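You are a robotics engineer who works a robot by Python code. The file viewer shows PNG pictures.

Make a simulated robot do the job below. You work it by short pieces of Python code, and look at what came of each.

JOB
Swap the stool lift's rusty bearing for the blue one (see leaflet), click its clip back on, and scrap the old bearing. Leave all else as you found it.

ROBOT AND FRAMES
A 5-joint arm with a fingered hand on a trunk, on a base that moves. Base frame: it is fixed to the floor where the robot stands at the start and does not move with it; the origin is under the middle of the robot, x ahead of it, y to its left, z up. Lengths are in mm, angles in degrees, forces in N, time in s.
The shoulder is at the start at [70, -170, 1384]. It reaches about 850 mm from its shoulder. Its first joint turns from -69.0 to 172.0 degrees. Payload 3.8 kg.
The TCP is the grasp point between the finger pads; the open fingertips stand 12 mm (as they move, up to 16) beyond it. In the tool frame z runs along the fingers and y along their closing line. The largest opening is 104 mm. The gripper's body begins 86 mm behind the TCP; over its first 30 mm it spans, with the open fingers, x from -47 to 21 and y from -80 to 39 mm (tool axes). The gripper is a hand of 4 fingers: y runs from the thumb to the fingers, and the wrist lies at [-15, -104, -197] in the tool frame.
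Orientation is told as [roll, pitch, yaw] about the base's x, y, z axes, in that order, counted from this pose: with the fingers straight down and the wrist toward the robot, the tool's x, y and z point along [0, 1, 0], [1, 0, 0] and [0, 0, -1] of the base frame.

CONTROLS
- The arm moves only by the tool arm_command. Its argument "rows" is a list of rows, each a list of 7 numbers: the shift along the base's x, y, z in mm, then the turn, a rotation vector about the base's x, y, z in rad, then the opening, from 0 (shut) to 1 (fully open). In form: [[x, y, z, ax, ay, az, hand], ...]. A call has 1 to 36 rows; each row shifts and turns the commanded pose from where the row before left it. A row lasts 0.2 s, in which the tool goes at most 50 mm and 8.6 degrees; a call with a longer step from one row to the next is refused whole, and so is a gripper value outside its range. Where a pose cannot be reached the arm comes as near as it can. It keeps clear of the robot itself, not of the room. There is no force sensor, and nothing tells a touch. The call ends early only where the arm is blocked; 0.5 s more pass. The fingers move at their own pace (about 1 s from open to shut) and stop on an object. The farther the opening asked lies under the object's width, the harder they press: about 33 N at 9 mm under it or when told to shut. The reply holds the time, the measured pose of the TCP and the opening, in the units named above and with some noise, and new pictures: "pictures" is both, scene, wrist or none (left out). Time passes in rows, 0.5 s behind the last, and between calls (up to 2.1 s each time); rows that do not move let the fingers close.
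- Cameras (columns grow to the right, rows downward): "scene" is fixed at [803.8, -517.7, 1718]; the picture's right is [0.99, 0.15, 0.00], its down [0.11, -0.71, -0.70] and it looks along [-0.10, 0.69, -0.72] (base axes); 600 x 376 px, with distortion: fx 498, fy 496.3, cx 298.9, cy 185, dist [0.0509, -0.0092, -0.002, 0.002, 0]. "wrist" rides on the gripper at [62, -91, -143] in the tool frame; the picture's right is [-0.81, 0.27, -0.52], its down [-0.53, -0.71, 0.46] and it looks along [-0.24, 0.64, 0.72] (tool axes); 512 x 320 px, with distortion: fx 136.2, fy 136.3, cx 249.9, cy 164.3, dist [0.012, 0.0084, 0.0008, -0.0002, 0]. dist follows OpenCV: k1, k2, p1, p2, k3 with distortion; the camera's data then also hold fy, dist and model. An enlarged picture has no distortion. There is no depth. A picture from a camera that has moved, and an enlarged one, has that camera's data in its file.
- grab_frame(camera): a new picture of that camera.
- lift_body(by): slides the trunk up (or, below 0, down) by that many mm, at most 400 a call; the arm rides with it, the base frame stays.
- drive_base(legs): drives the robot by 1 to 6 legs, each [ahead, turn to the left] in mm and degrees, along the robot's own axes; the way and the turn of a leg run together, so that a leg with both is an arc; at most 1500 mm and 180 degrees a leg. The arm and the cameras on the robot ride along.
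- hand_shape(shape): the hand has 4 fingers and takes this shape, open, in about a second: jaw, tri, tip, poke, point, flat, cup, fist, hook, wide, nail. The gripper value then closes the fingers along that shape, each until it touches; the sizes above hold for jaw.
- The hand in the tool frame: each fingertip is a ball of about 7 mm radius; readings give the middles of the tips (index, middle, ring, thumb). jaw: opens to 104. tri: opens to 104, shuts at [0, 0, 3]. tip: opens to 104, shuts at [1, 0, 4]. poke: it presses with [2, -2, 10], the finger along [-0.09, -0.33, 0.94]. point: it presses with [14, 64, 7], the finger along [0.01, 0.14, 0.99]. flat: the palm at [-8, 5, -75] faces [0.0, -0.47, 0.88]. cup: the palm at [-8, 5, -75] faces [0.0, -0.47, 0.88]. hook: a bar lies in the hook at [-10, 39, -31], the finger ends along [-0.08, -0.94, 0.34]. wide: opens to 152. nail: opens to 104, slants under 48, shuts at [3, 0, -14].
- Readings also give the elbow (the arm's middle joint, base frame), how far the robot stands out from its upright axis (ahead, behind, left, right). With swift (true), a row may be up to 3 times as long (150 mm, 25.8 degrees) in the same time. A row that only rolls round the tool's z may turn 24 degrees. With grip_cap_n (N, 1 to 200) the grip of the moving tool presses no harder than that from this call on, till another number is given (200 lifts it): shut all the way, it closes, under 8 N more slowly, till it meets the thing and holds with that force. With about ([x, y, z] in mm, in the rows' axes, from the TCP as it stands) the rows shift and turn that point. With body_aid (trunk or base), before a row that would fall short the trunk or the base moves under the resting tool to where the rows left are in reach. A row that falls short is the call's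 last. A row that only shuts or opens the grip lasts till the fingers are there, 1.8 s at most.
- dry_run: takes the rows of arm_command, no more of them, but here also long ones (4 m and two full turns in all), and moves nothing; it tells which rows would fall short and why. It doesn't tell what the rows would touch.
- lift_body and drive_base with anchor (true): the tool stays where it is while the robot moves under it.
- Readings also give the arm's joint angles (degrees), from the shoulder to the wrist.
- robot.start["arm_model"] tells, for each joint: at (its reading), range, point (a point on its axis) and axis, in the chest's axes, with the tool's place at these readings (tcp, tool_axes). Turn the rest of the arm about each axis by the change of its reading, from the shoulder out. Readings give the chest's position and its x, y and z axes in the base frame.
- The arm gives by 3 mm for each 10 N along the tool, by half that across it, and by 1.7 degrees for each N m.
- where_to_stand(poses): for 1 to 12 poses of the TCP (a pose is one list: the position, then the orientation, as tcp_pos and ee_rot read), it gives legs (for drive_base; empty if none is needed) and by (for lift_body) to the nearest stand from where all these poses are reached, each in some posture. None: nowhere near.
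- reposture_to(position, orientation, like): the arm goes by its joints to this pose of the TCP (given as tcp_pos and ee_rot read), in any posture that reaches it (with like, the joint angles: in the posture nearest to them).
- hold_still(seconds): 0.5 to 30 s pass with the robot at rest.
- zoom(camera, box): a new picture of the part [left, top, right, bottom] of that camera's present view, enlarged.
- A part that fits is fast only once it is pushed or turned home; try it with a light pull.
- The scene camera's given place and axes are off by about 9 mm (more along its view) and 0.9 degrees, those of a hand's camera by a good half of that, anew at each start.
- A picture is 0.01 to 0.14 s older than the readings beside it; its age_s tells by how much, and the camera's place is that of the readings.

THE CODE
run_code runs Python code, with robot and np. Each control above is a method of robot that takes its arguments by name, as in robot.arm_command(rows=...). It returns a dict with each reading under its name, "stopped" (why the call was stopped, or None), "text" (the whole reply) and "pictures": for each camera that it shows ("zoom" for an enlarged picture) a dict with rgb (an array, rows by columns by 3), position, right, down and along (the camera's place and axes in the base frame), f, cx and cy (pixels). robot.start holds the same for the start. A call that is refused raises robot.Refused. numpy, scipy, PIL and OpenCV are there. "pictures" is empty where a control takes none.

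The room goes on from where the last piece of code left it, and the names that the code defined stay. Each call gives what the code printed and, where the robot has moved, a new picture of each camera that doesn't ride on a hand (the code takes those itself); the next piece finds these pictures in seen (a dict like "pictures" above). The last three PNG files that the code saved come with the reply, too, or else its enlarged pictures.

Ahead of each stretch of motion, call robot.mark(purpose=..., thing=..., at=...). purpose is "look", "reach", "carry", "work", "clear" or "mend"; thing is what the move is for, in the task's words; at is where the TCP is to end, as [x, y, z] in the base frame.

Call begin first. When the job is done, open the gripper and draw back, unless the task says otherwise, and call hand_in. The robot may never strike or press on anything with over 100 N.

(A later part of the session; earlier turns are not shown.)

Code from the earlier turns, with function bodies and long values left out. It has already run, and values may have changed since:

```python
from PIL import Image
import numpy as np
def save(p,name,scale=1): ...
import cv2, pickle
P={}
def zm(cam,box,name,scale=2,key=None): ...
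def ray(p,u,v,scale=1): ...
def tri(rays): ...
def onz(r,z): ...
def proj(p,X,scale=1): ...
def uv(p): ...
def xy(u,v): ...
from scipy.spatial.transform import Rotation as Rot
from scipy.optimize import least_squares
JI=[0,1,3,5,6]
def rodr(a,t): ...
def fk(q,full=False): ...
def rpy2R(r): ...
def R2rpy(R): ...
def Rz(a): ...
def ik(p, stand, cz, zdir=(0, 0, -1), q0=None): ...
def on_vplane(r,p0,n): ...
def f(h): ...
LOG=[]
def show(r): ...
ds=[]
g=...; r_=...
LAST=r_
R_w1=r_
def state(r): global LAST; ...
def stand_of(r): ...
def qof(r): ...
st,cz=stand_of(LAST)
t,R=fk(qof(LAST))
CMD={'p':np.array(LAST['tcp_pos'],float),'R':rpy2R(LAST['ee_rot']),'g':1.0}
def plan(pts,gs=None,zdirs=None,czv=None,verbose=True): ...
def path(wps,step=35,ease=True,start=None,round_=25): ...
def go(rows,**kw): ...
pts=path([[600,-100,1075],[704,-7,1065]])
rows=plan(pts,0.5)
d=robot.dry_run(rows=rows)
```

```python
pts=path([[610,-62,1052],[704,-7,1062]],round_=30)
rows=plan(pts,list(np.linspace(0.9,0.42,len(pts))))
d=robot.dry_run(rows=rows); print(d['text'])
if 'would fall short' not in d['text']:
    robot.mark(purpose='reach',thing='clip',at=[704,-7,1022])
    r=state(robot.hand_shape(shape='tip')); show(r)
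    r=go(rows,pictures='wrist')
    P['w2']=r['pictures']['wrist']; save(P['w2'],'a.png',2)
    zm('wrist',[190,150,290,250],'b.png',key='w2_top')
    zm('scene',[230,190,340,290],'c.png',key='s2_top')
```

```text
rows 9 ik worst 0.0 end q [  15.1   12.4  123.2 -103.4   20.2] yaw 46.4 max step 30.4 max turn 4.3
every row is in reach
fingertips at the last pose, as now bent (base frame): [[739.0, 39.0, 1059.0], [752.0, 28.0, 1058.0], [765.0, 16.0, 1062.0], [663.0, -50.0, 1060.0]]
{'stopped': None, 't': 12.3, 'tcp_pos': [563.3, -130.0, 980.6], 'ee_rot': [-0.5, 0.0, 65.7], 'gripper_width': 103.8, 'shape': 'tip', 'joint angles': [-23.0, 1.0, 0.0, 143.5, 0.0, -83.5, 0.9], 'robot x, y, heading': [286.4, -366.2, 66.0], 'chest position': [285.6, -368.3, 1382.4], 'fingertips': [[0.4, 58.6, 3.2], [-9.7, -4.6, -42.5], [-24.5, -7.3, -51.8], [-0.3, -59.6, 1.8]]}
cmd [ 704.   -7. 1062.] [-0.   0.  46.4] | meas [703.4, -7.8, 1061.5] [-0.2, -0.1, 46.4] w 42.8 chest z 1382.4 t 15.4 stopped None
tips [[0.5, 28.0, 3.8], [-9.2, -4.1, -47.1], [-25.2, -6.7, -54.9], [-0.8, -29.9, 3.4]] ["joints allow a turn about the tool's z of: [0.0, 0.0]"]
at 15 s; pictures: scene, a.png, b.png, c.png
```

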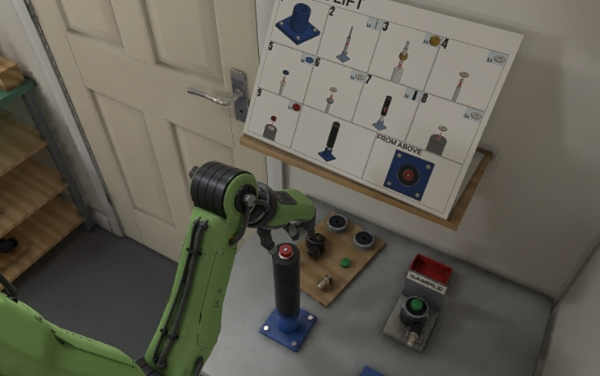

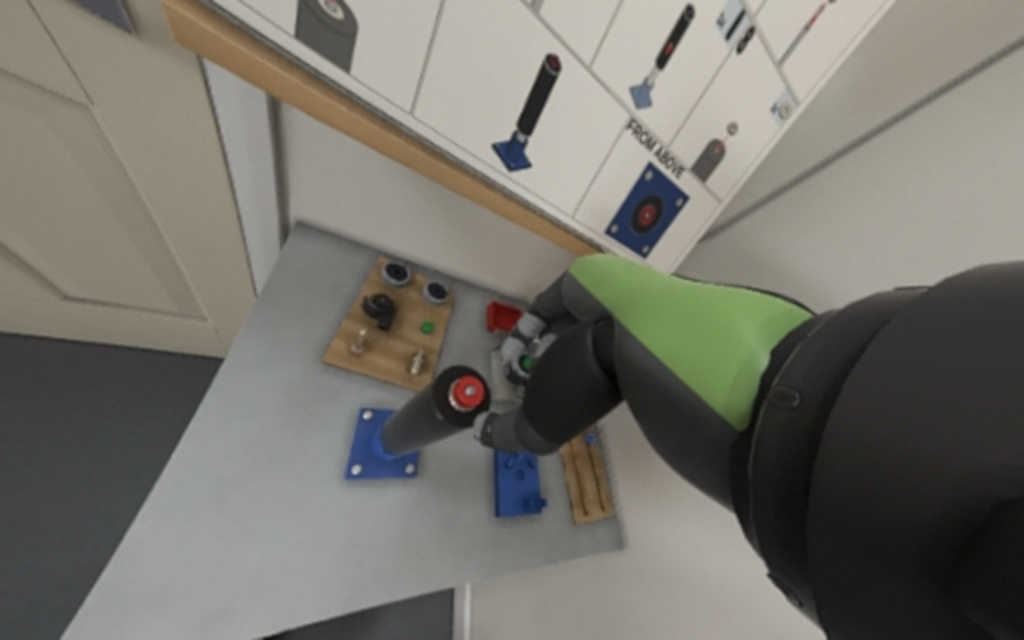

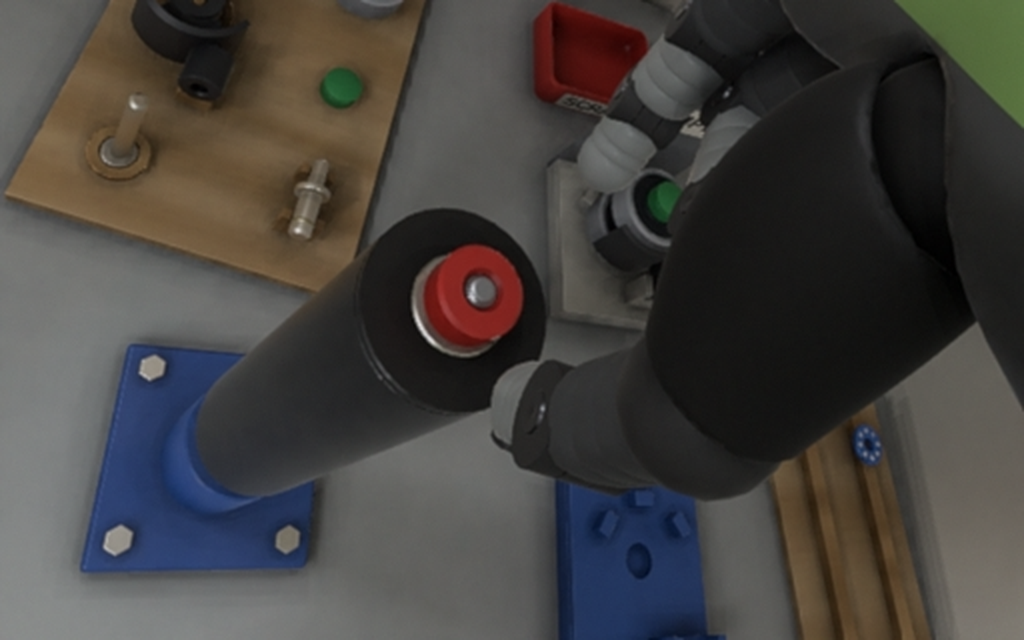

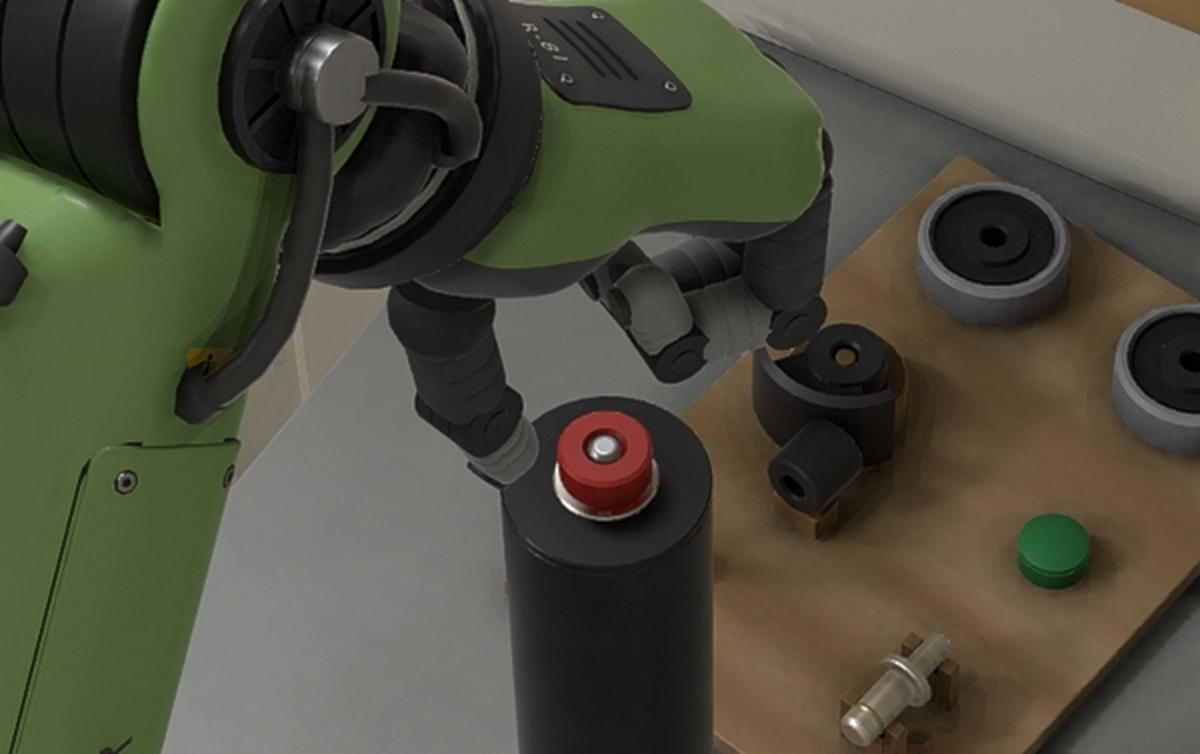

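```python
R_w2=LAST
zm('wrist',[165,180,253,245],'a.png',key='w2_base')
zm('wrist',[155,120,270,190],'b.png',key='w2_board')
zm('wrist',[235,205,325,270],'c.png',key='w2_rack')
```

```text
at 15 s; pictures: a.png, b.png, c.png
```

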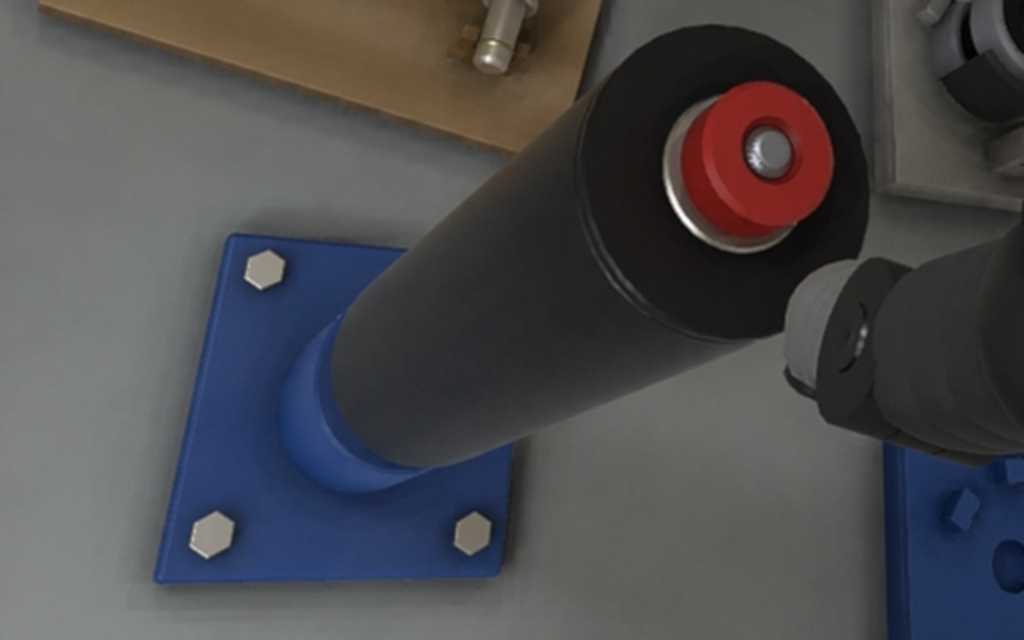

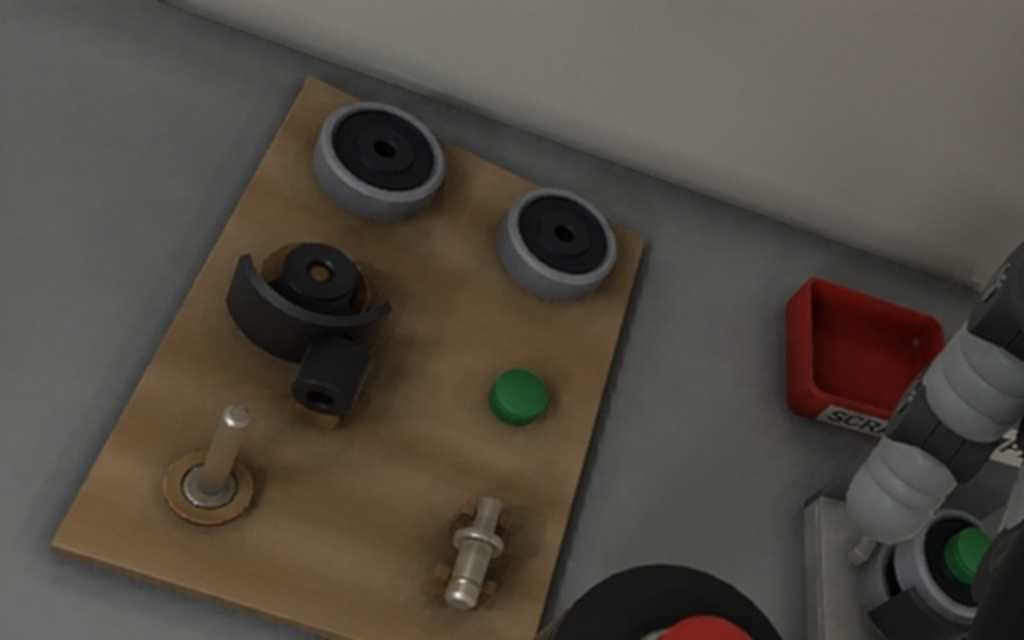

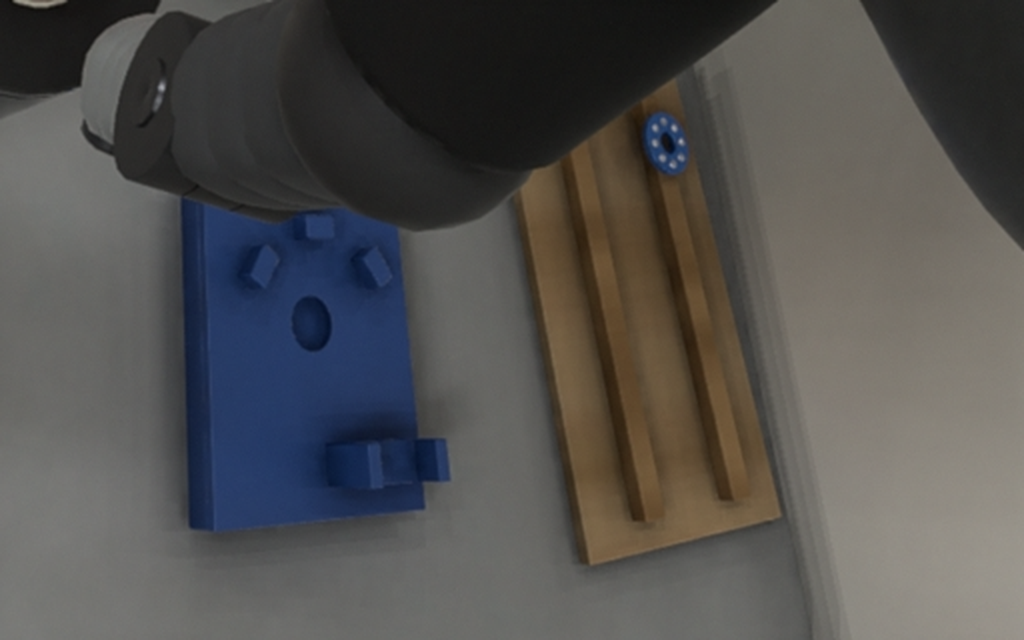

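```python
zm('wrist',[235,20,375,140],'a.png',key='w2_leaf')
zm('scene',[305,110,465,210],'b.png',key='s_leaf')
zm('scene',[295,205,395,310],'c.png',key='s_board')
```

```text
at 15 s; pictures: a.png, b.png, c.png
```

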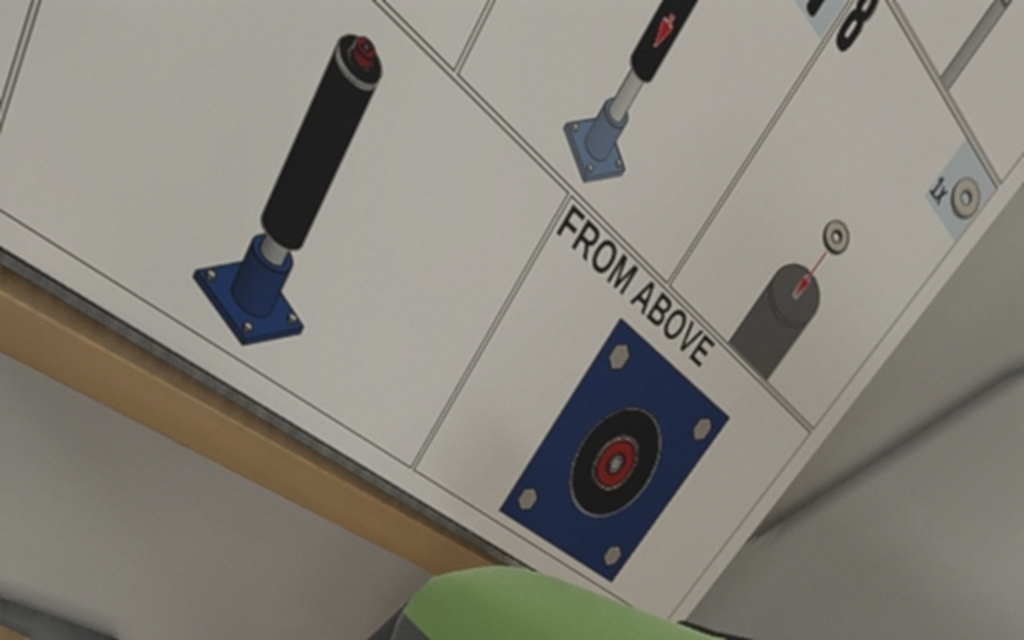

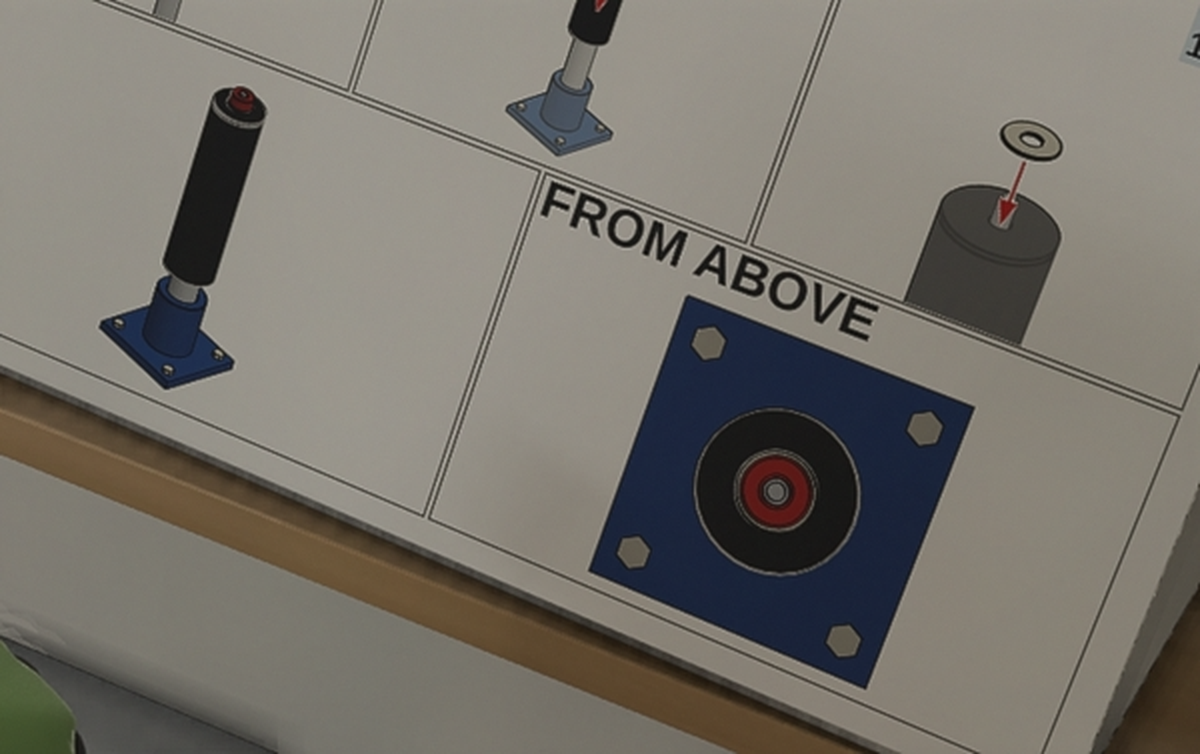

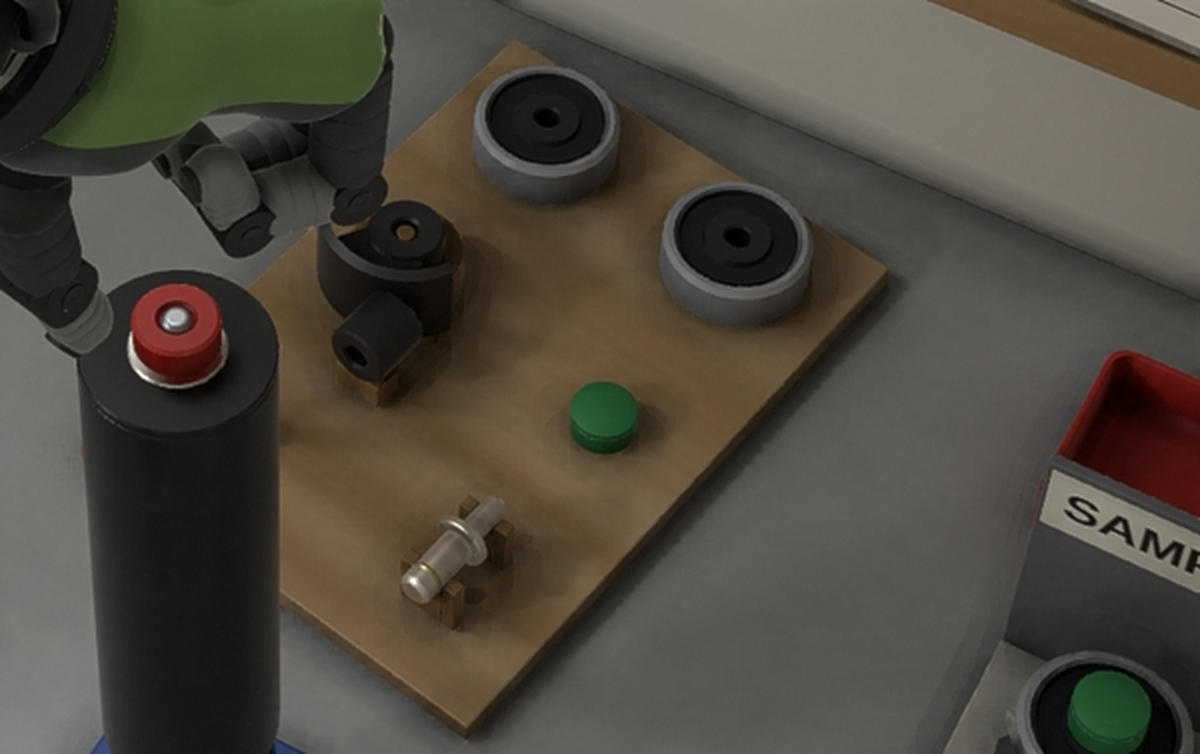

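```python
OBS=[]  # (point, picture key, u, v, sigma px in 2x)
def ob(pt,key,u,v,s=1.5): OBS.append((pt,key,u,v,s))
for a in [('A','s_base',312,395),('A','w_base',503,507),('A','w1_base',389.5,388.5),('A','w2_base',212,533.5),
 ('B','s_base',648,580),('B','w_base',662,459),('B','w1_base',599.5,510),('B','w2_base',473,533),
 ('C','s_base',846,269),('D','w_base',351,323),('D','w1_base',461.5,196.5),('D','w2_base',264.5,269),
 ('tip','s_top',534,285),('tip','w_top',526,221,3),('tip','w2_base',773,151),
 ('wh1','s_board',546.5,117),('wh1','w2_board',384.5,148),('wh2','s_board',737,236),('wh2','w2_board',565,233),
 ('fork','s_board',405,232),('fork','w2_board',319,272),('green','s_board',604,410,2.5),('green','w2_board',520,392,2.5),
 ('bc1','s_board',888,270,3),('bc1','w2_board',646,235,3),('bc2','s_board',517,41,3),('bc2','w2_board',309,76,3),
 ('L0','s_leaf',776.5,491.5),('L0','w2_leaf',615.5,463),('L1','s_leaf',708.5,343),('L1','w2_leaf',619,356),('L2','s_leaf',925,428.5),('L2','w2_leaf',702,429),
 ('L3','s_leaf',633,552),('L3','w2_leaf',528,498),('L4','s_leaf',843.5,641),('L4','w2_leaf',612.5,555),('L5','s_leaf',1031.5,139.5),('L5','w2_leaf',835.5,236),
 ('L6','s_leaf',118,323),('L6','w2_leaf',211,273),('L7','s_leaf',352,92),('L7','w2_leaf',457,71),
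 ('jig','w_rack',275,432),('jig','w1_rack',374,129),('jig','w2_rack',311.5,323.5),
 ('brg','w_rack',429,224),('brg','w2_rack',667.5,142.5),
 ('rk4','w_rack',562,555,3),('rk4','w1_rack',542,405,3),('rk4','w2_rack',589,563,3),
 ('rk3','w_rack',662,490,3),('rk3','w1_rack',689,462,3),('rk3','w2_rack',781,516,3),
 ('jc','w_rack',316,588,3),('jc','w1_rack',297,221,3),('jc','w2_rack',213,528,3),
 ('pin','w2_board',236,416),('pin','w_tab',457,219,3),('wh1','w_tab',377,136,3),('wh2','w_tab',461,158,3)]: ob(*a)
CAL={'w':np.zeros(6),'s':np.zeros(6)}; VIEW={}; X={}
def vid(key):
    p=P[key]; return ('s' if abs(p['position'][2]-1718)<1 and abs(p['position'][0]-803.8)<1 else 'w', tuple(np.round(p['position'],1)))
def corr(p,c,dv=None):
    Rm=np.array([p['right'],p['down'],p['along']],float).T
    pos=np.array(p['position'],float)+Rm@c[:3]; Rm=Rm@Rot.from_rotvec(np.radians(c[3:])).as_matrix()
    if dv is not None:
        pos=pos+dv[:3]; Rm=Rot.from_rotvec(np.radians(dv[3:])).as_matrix()@Rm
    q=dict(p); q.update(position=pos,right=Rm[:,0],down=Rm[:,1],along=Rm[:,2]); return q
def C(key,view=True):
    p=P[key]; v=vid(key); return corr(p,CAL[v[0]],VIEW.get(v) if view else None)
EXTRA=[]
def ba(verbose=True):
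    names=sorted({o[0] for o in OBS}); views=sorted({vid(o[1]) for o in OBS if vid(o[1])[0]=='w'})
    x0=[CAL['w'],CAL['s']]+[VIEW.get(v,np.zeros(6)) for v in views]
    for n in names:
        if n not in X:
            rs=[ray(C(o[1]),o[2],o[3],2) for o in OBS if o[0]==n]
            X[n]=tri(rs)[0] if len(rs)>1 else onz(rs[0],771)
        x0.append(X[n])
    x0=np.concatenate(x0); nv=len(views); keys=sorted({o[1] for o in OBS}); kv={k:vid(k) for k in keys}
    def f(x,det=False):
        cal={'w':x[:6],'s':x[6:12]}; vw={v:x[12+6*i:18+6*i] for i,v in enumerate(views)}
        Xs={n:x[12+6*nv+3*i:15+6*nv+3*i] for i,n in enumerate(names)}
        cs={k:corr(P[k],cal[kv[k][0]],vw.get(kv[k])) for k in keys}
        r=[(proj(cs[k],Xs[n],2)[0]-[u,v])/s for n,k,u,v,s in OBS]
        if det: return cal,vw,Xs,r
        r+= [cal['w'][:3]/3,cal['w'][3:]/0.35,cal['s'][:3]/np.array([5,5,8]),cal['s'][3:]/0.55]
        r+= [np.r_[a[:3]/0.35,a[3:]/0.07] for a in vw.values()]
        r+= [np.array([Xs['A'][2]-Xs['B'][2],Xs['A'][2]-Xs['C'][2],Xs['A'][2]-Xs['D'][2],Xs['wh1'][2]-Xs['wh2'][2],Xs['rk3'][2]-Xs['rk4'][2]])/0.1, (Xs['A']+Xs['C']-Xs['B']-Xs['D'])/0.1]
        r+= [((Xs['A']+Xs['C'])[:2]/2-Xs['tip'][:2])/1.0]
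        for e in EXTRA: r.append(np.atleast_1d(e(Xs,cal)))
        return np.concatenate(r)
    s=least_squares(f,x0,loss='soft_l1',f_scale=2)
    cal,vw,Xs,r=f(s.x,True); CAL.update(cal); VIEW.update(vw); X.update(Xs)
    cov=np.linalg.pinv(s.jac.T@s.jac); sd=np.sqrt(np.diag(cov))
    if verbose:
        with np.printoptions(precision=2,suppress=True):
            print('cal w',cal['w'],sd[:6]); print('cal s',cal['s'],sd[6:12])
            for v in views: print(v[1],vw[v])
            for i,n in enumerate(names):
                if n[0]!='L': print(n,Xs[n],sd[12+6*nv+3*i:15+6*nv+3*i])
            print('big residuals',[(o[0],o[1],np.round(a,1)) for o,a in zip(OBS,r) if np.abs(a).max()>1.8], 'rms',np.sqrt(np.mean(np.square(r))))
ba()
```

```text
cal w [-0.61  0.61  0.83 -0.35  0.34 -0.62] [1.96 1.58 2.16 0.11 0.13 0.13]
cal s [  1.8   -0.5  -14.3    0.28  -0.15   0.02] [3.16 2.73 3.76 0.12 0.18 0.15]
(np.float64(239.0), np.float64(-96.3), np.float64(1124.7)) [-0.    0.01  0.04  0.    0.01 -0.01]
(np.float64(467.6), np.float64(-188.2), np.float64(1123.4)) [ 0.01  0.04  0.08  0.01 -0.03  0.03]
(np.float64(596.1), np.float64(-30.9), np.float64(1206.7)) [-0.01 -0.04 -0.13 -0.02  0.02 -0.02]
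A [658.26 -23.86 769.44] [1.2  1.19 3.11]
B [721.95 -49.32 769.44] [1.32 1.3  3.11]
C [747.51  14.26 769.44] [1.35 1.31 3.11]
D [683.82  39.71 769.44] [1.22 1.19 3.11]
bc1 [899.57 244.4  765.89] [2.33 3.07 4.72]
bc2 [764.15 331.29 762.56] [2.01 4.25 5.67]
brg [1098.13 -140.45  775.16] [3.87 2.19 3.82]
fork [737.16 215.93 790.83] [1.51 2.09 3.93]
green [809.08 165.76 774.16] [1.77 2.22 4.16]
jc [ 832.53 -166.06  771.44] [2.3  1.74 3.57]
jig [ 891.1  -129.44  773.62] [2.1  1.69 3.35]
pin [689.5  144.76 823.89] [1.58 2.15 4.82]
rk3 [1081.87 -282.99  763.2 ] [3.85 2.47 3.71]
rk4 [ 977.43 -248.36  763.2 ] [3.18 2.18 3.71]
tip [ 702.59   -5.32 1026.89] [1.21 1.21 2.88]
wh1 [778.69 278.87 783.94] [1.71 2.16 3.71]
wh2 [847.21 236.09 783.95] [1.88 2.07 3.71]
big residuals [] rms 0.23454425901535317
at 15 s; pictures: none, as the robot has not moved
```

```python
def tipsW(r):
    R=rpy2R(r['ee_rot']); return np.array(r['tcp_pos'])+np.array(r['fingertips'])@R.T
def overlay(key,name,balls=(),circles=(),pts=(),scale=2,crop=None,gain=1.0):
    c=C(key); im=cv2.resize(P[key]['rgb'],None,fx=scale,fy=scale,interpolation=cv2.INTER_CUBIC).copy()
    if gain!=1: im=np.clip(im.astype(float)*gain,0,255).astype(np.uint8)
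    t=np.linspace(0,2*np.pi,37)[:-1]
    def dots(Xs,col):
        for u,v in proj(c,Xs,scale):
            if abs(u)<1e4 and abs(v)<1e4: cv2.circle(im,(int(round(u*16)),int(round(v*16))),16,col,-1,cv2.LINE_AA,4)
    for b,rad in balls:
        d=b-c['position']; d/=np.linalg.norm(d); e1=np.cross(d,[0,0,1]); e1/=np.linalg.norm(e1); e2=np.cross(d,e1)
        dots(b+rad*(np.outer(np.cos(t),e1)+np.outer(np.sin(t),e2)),(255,255,0)); dots(b,(255,255,0))
    for cc,rad in circles: dots(np.array(cc)+rad*np.c_[np.cos(t),np.sin(t),0*t],(0,255,255))
    for p in pts: dots(np.array(p),(255,0,255))
    if crop: im=im[crop[1]:crop[3],crop[0]:crop[2]]
    Image.fromarray(im).save(name)
tp=tipsW(R_w2); T=X['tip']
zm('wrist',[215,155,290,230],'a.png',key='w2_f')
zm('scene',[260,215,320,275],'b.png',key='s2_f')
circ=[(T+[0,0,0],11),(T+[0,0,-12.5],24.3)]
overlay('w2_f','a.png',[(tp[0],7),(tp[3],7)],circ,scale=3,gain=1.4)
overlay('s2_f','b.png',[(tp[0],7),(tp[3],7)],circ,scale=3,gain=1.4)
overlay('s1_hand','c.png',[(a,7) for a in tipsW(R_w1)],gain=1.4)
```

```text
at 15 s; pictures: a.png, b.png, c.png
```

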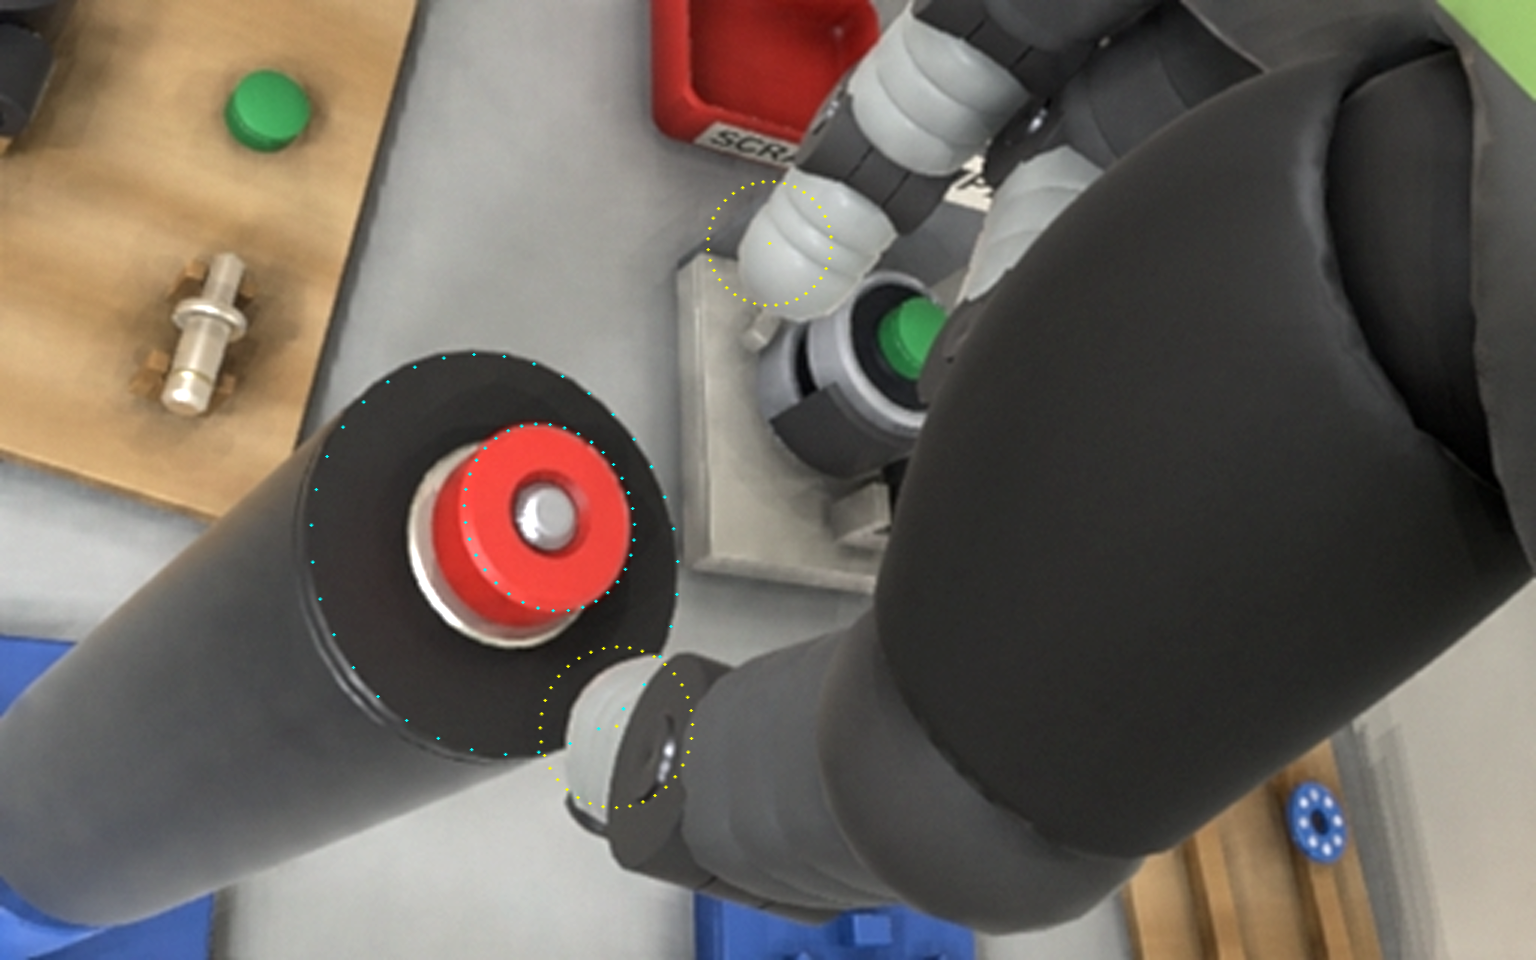

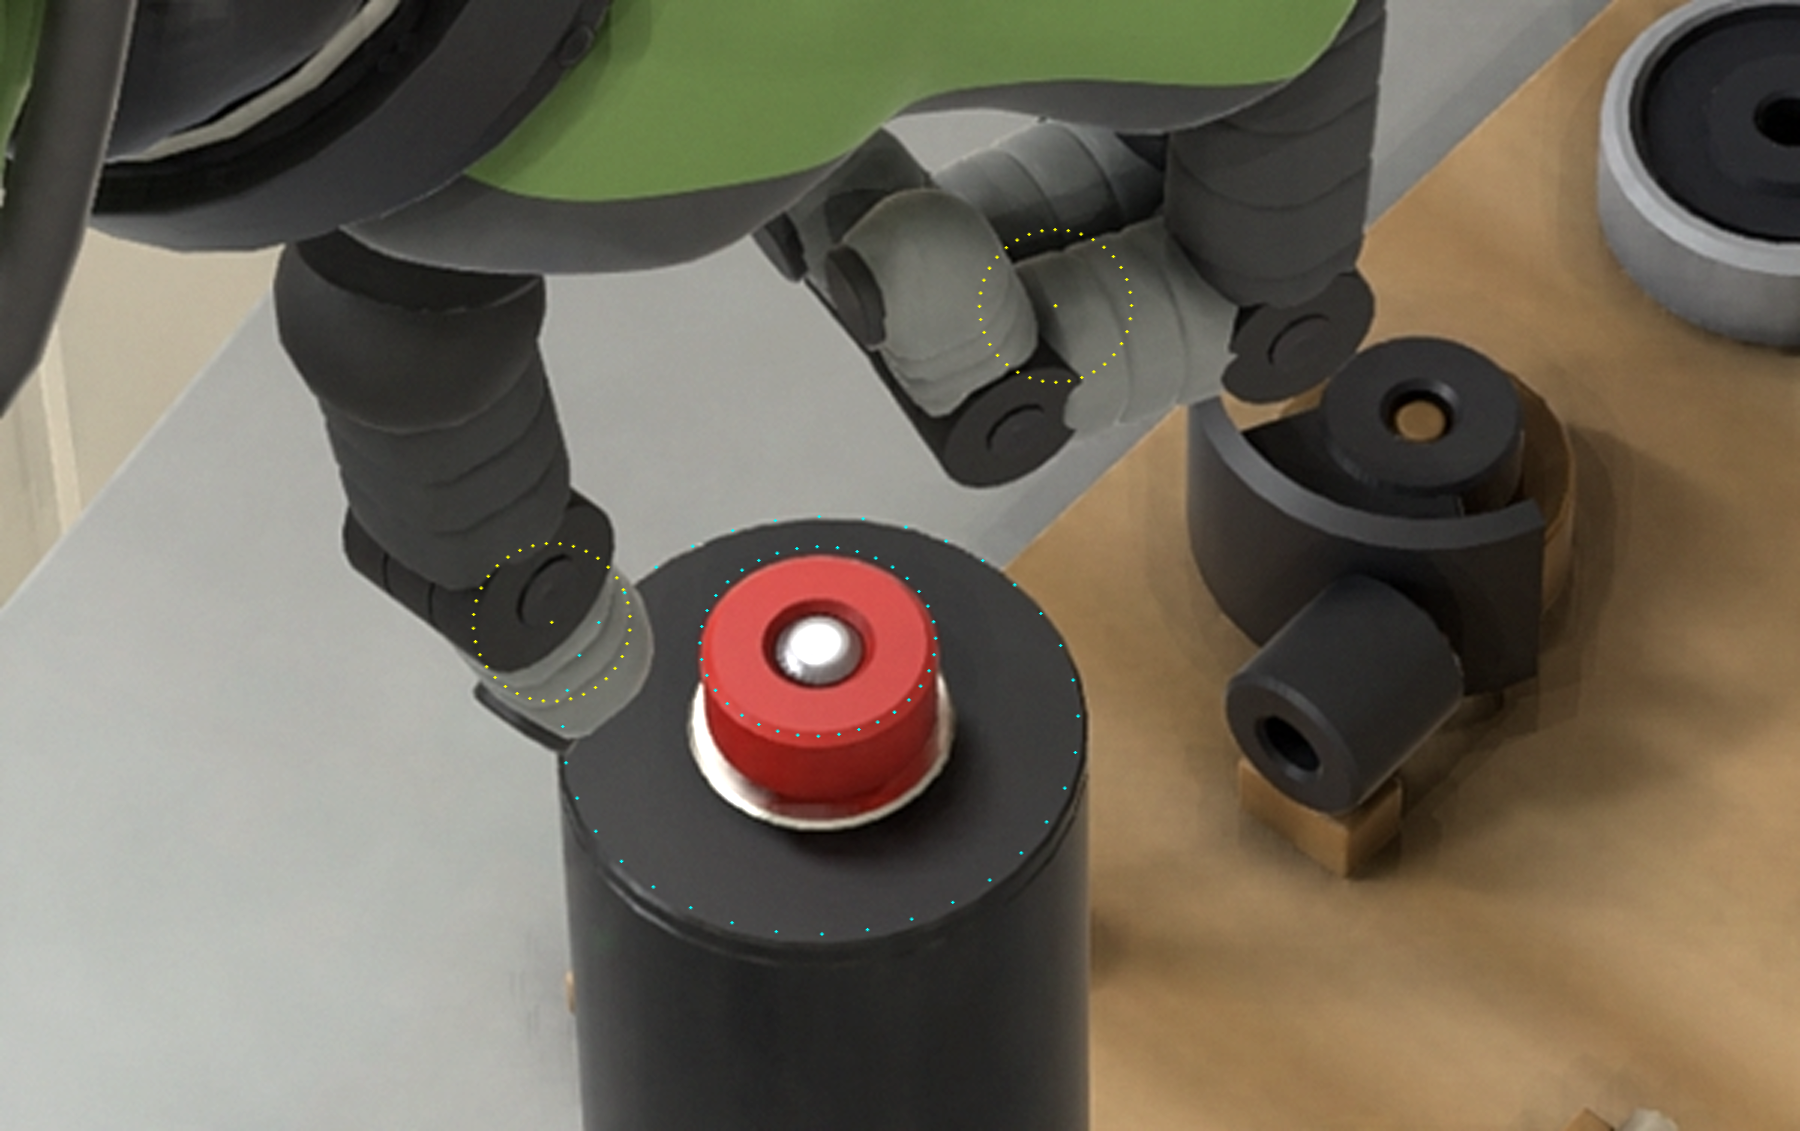

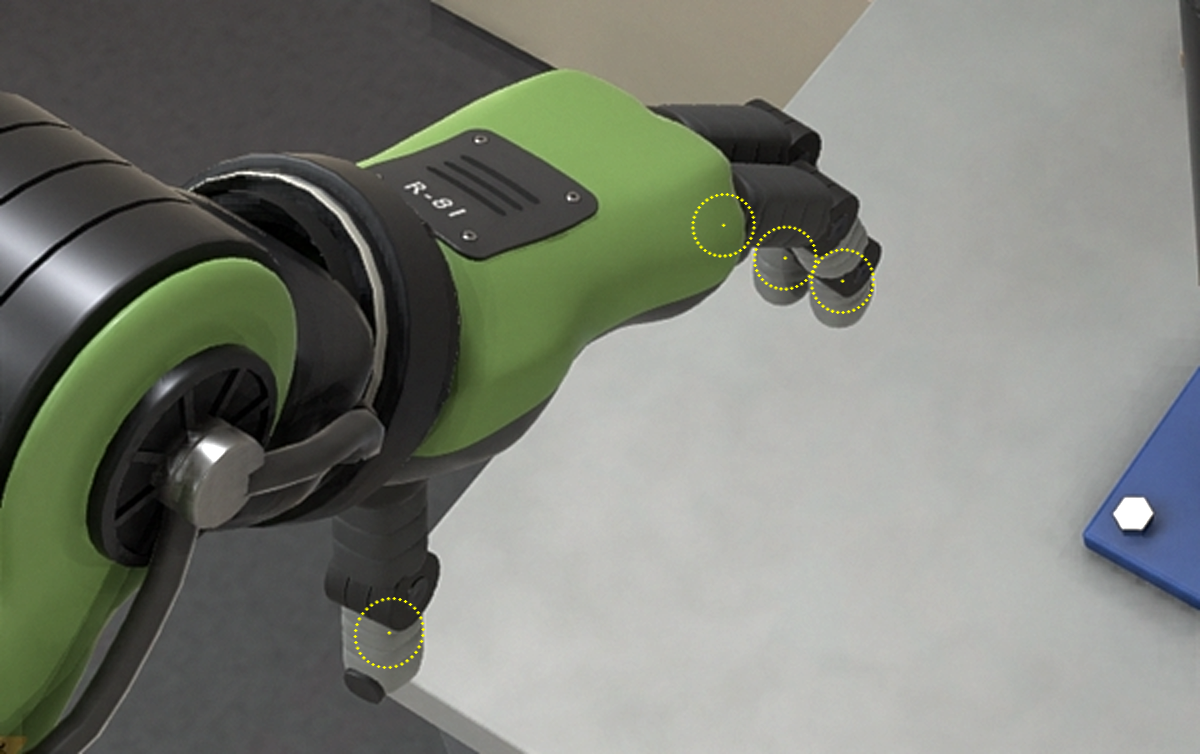

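```python
overlay('w1_base','a.png',[(a,7) for a in tipsW(R_w1)],gain=1.6)
overlay('w_rob','b.png',[(a,7) for a in tipsW(robot.start)],gain=1.6,scale=3,crop=(900,0,1536,700))
overlay('s_rob','c.png',[(a,7) for a in tipsW(robot.start)],gain=1.8,scale=5,crop=(50,600,1400,1500))
```

```text
at 15 s; pictures: a.png, b.png, c.png
```

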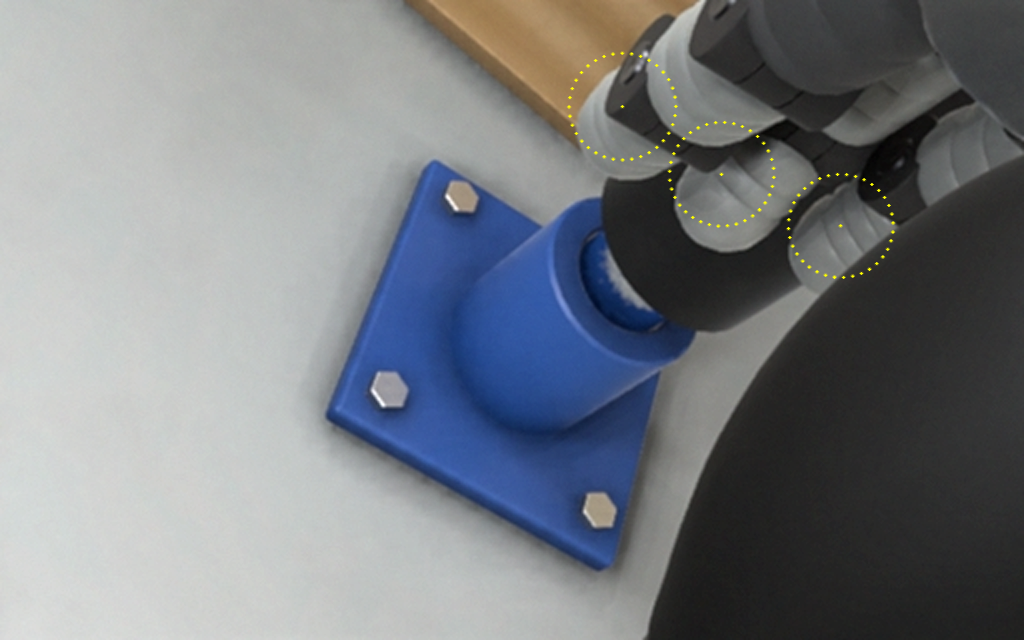

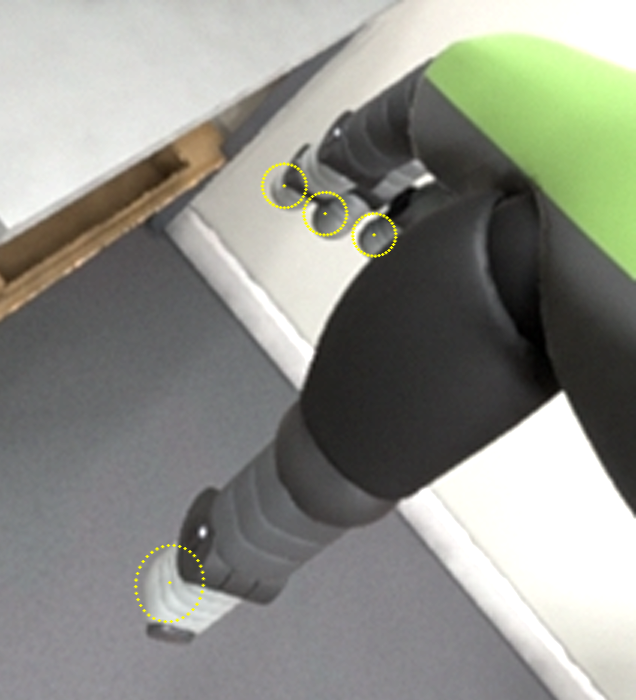

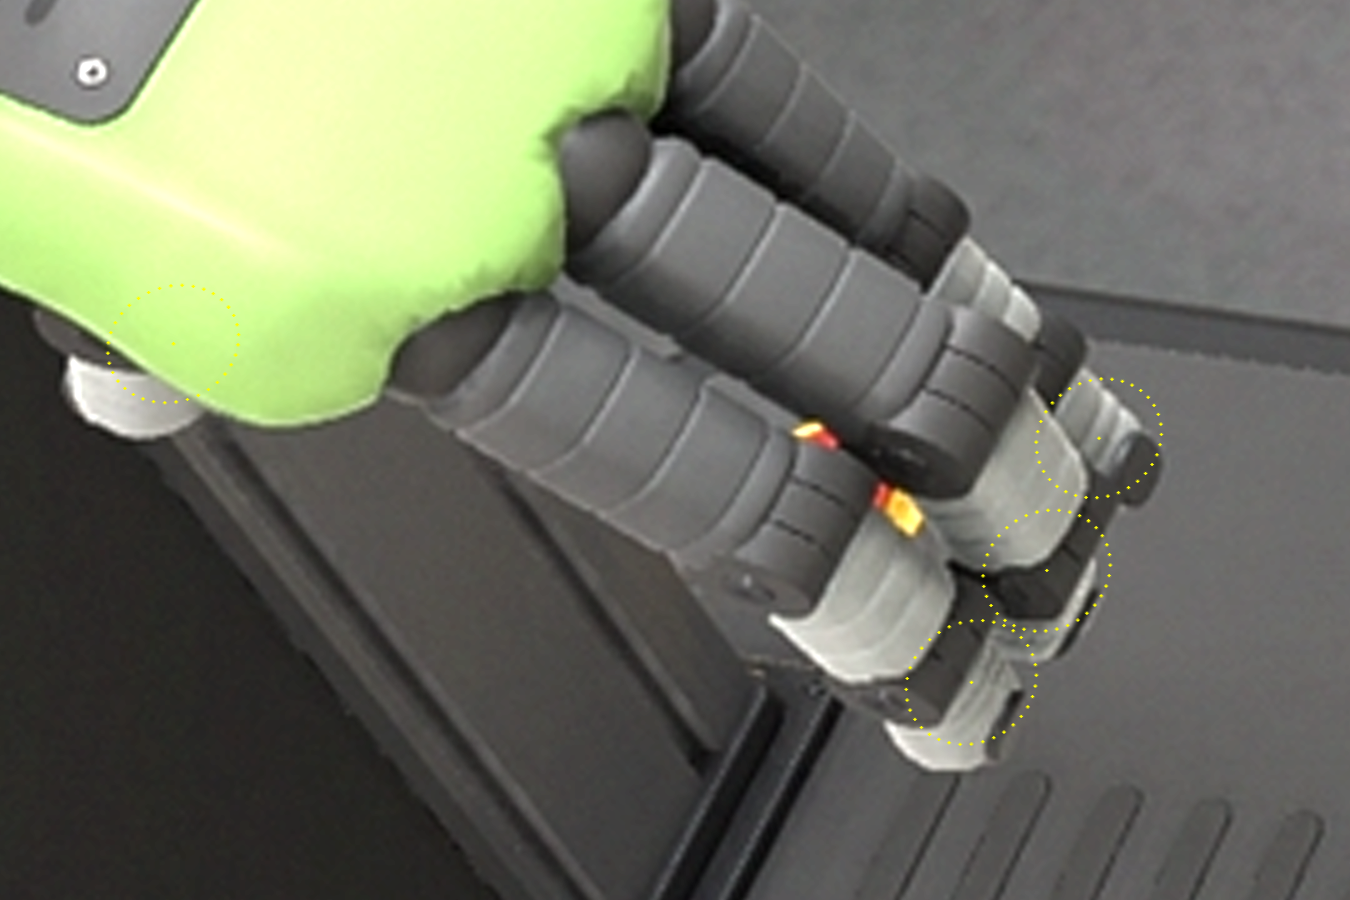

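```python
FT=[('w1_base',R_w1,0,632,125),('w1_base',R_w1,1,727,201),('w1_base',R_w1,2,842,248),('w2_f',R_w2,0,800/1.5,260/1.5),('w2_f',R_w2,3,643/1.5,732/1.5),
    ('s1_hand',R_w1,2,840,297),('s1_hand',R_w1,1,781,277),('s1_hand',R_w1,3,383,662),('s2_f',R_w2,3,578/1.5,660/1.5),('s_rob',robot.start,2,1000/2.5,1312/2.5),('s_rob',robot.start,3,190/2.5,978/2.5)]
def ft_res(Xs,cal,sig=1.2):
    out=[]
    for k,r,i,u,v in FT:
        c=corr(P[k],cal[vid(k)[0]]); x=tipsW(r)[i]; depth=(x-c['position'])@c['along']
        out.append((np.array([u,v])-proj(c,x,2)[0])/(2*c['f']/depth)/sig)
    return np.concatenate(out)
print(ft_res(X,CAL,1).reshape(-1,2))
CAL0={k:v.copy() for k,v in CAL.items()}
EXTRA[:]=[ft_res]
ba()
print(ft_res(X,CAL,1).reshape(-1,2))
```

```text
[[ 1.2  2.6]
 [ 0.7  3.9]
 [ 0.1  3.3]
 [ 3.6  1.8]
 [ 2.6  0.4]
 [-0.5  3.8]
 [-0.9  4.5]
 [-1.2  6.3]
 [ 2.4  3.4]
 [-2.4  3.6]
 [-4.   4.3]]
cal w [-2.05 -1.62  0.9  -0.24  0.38 -0.68] [0.76 0.59 0.84 0.1  0.13 0.12]
cal s [-0.27 -3.6  -6.42  0.23 -0.12 -0.04] [2.39 1.99 2.02 0.13 0.16 0.1 ]
(np.float64(239.0), np.float64(-96.3), np.float64(1124.7)) [-0.04  0.08  0.05  0.03  0.01  0.  ]
(np.float64(467.6), np.float64(-188.2), np.float64(1123.4)) [ 0.3   0.19  0.2   0.07 -0.14  0.03]
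(np.float64(596.1), np.float64(-30.9), np.float64(1206.7)) [-0.11 -0.03 -0.23 -0.06  0.07 -0.03]
A [657.15 -21.25 772.58] [0.73 0.71 1.15]
B [720.46 -46.44 772.58] [0.83 0.74 1.15]
C [745.76  16.75 772.58] [0.89 0.83 1.15]
D [682.45  41.93 772.58] [0.8  0.79 1.15]
bc1 [896.67 245.39 768.98] [2.   2.94 3.75]
bc2 [762.2  331.95 765.1 ] [1.71 4.18 4.87]
brg [1093.34 -136.39  779.35] [3.38 1.47 2.26]
fork [735.42 217.15 793.43] [1.18 1.97 2.7 ]
green [806.85 167.23 777.17] [1.44 2.04 3.02]
jc [ 830.47 -162.36  774.81] [1.95 1.14 2.09]
jig [ 888.52 -125.89  777.17] [1.65 1.04 1.63]
pin [688.06 146.28 826.51] [1.31 1.98 3.88]
rk3 [1078.32 -278.22  767.05] [3.38 1.8  2.24]
rk4 [ 974.31 -243.88  767.05] [2.74 1.52 2.24]
tip [ 700.95   -2.82 1028.48] [0.6  0.61 0.87]
wh1 [776.6  279.62 786.74] [1.36 2.04 2.38]
wh2 [844.7  237.22 786.74] [1.52 1.9  2.38]
big residuals [] rms 0.2691083899154675
[[-0.1 -0. ]
 [-0.6  1.2]
 [-1.1  0.5]
 [ 2.4 -0.8]
 [ 1.4 -2.1]
 [-0.7 -0.1]
 [-1.   0.7]
 [-0.5  1.7]
 [ 1.4  0.2]
 [-0.2 -0.6]
 [-0.8  0.6]]
at 15 s; pictures: none, as the robot has not moved
```

```python
pts=path([[703,-2.6,1045],[703,-2.6,1029]],step=12,round_=8)
rows=plan(pts,list(np.linspace(0.38,0.29,len(pts))))
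r=go(rows); R3=r
zm('wrist',[215,155,290,215],'a.png',key='w3')
zm('scene',[255,220,325,275],'b.png',key='s3')
tp=tipsW(r); T=X['tip']; circ=[(T+[0,0,-1.2],11),(T+[0,0,-13.3],24.3)]
overlay('w3','a.png',[(tp[0],7),(tp[3],7)],circ,scale=3,gain=1.4)
overlay('s3','b.png',[(tp[0],7),(tp[3],7)],circ,scale=2,gain=1.4)
```

```text
rows 5 ik worst 0.0 end q [ 11.8  11.7 119.6 -96.3  19.2] yaw 48.1 max step 10.8 max turn 0.6
cmd [ 703.    -2.6 1029. ] [-0.   0.  48.1] | meas [701.6, -3.1, 1028.6] [0.0, 0.1, 47.8] w 29.0 chest z 1382.4 t 16.7 stopped None
tips [[-0.2, 22.9, 3.7], [-8.6, -3.5, -46.9], [-25.3, -6.5, -55.8], [0.0, -23.1, 3.0]] ["joints allow a turn about the tool's z of: [0.0, 0.0]"]
at 17 s; pictures: scene, a.png, b.png
```

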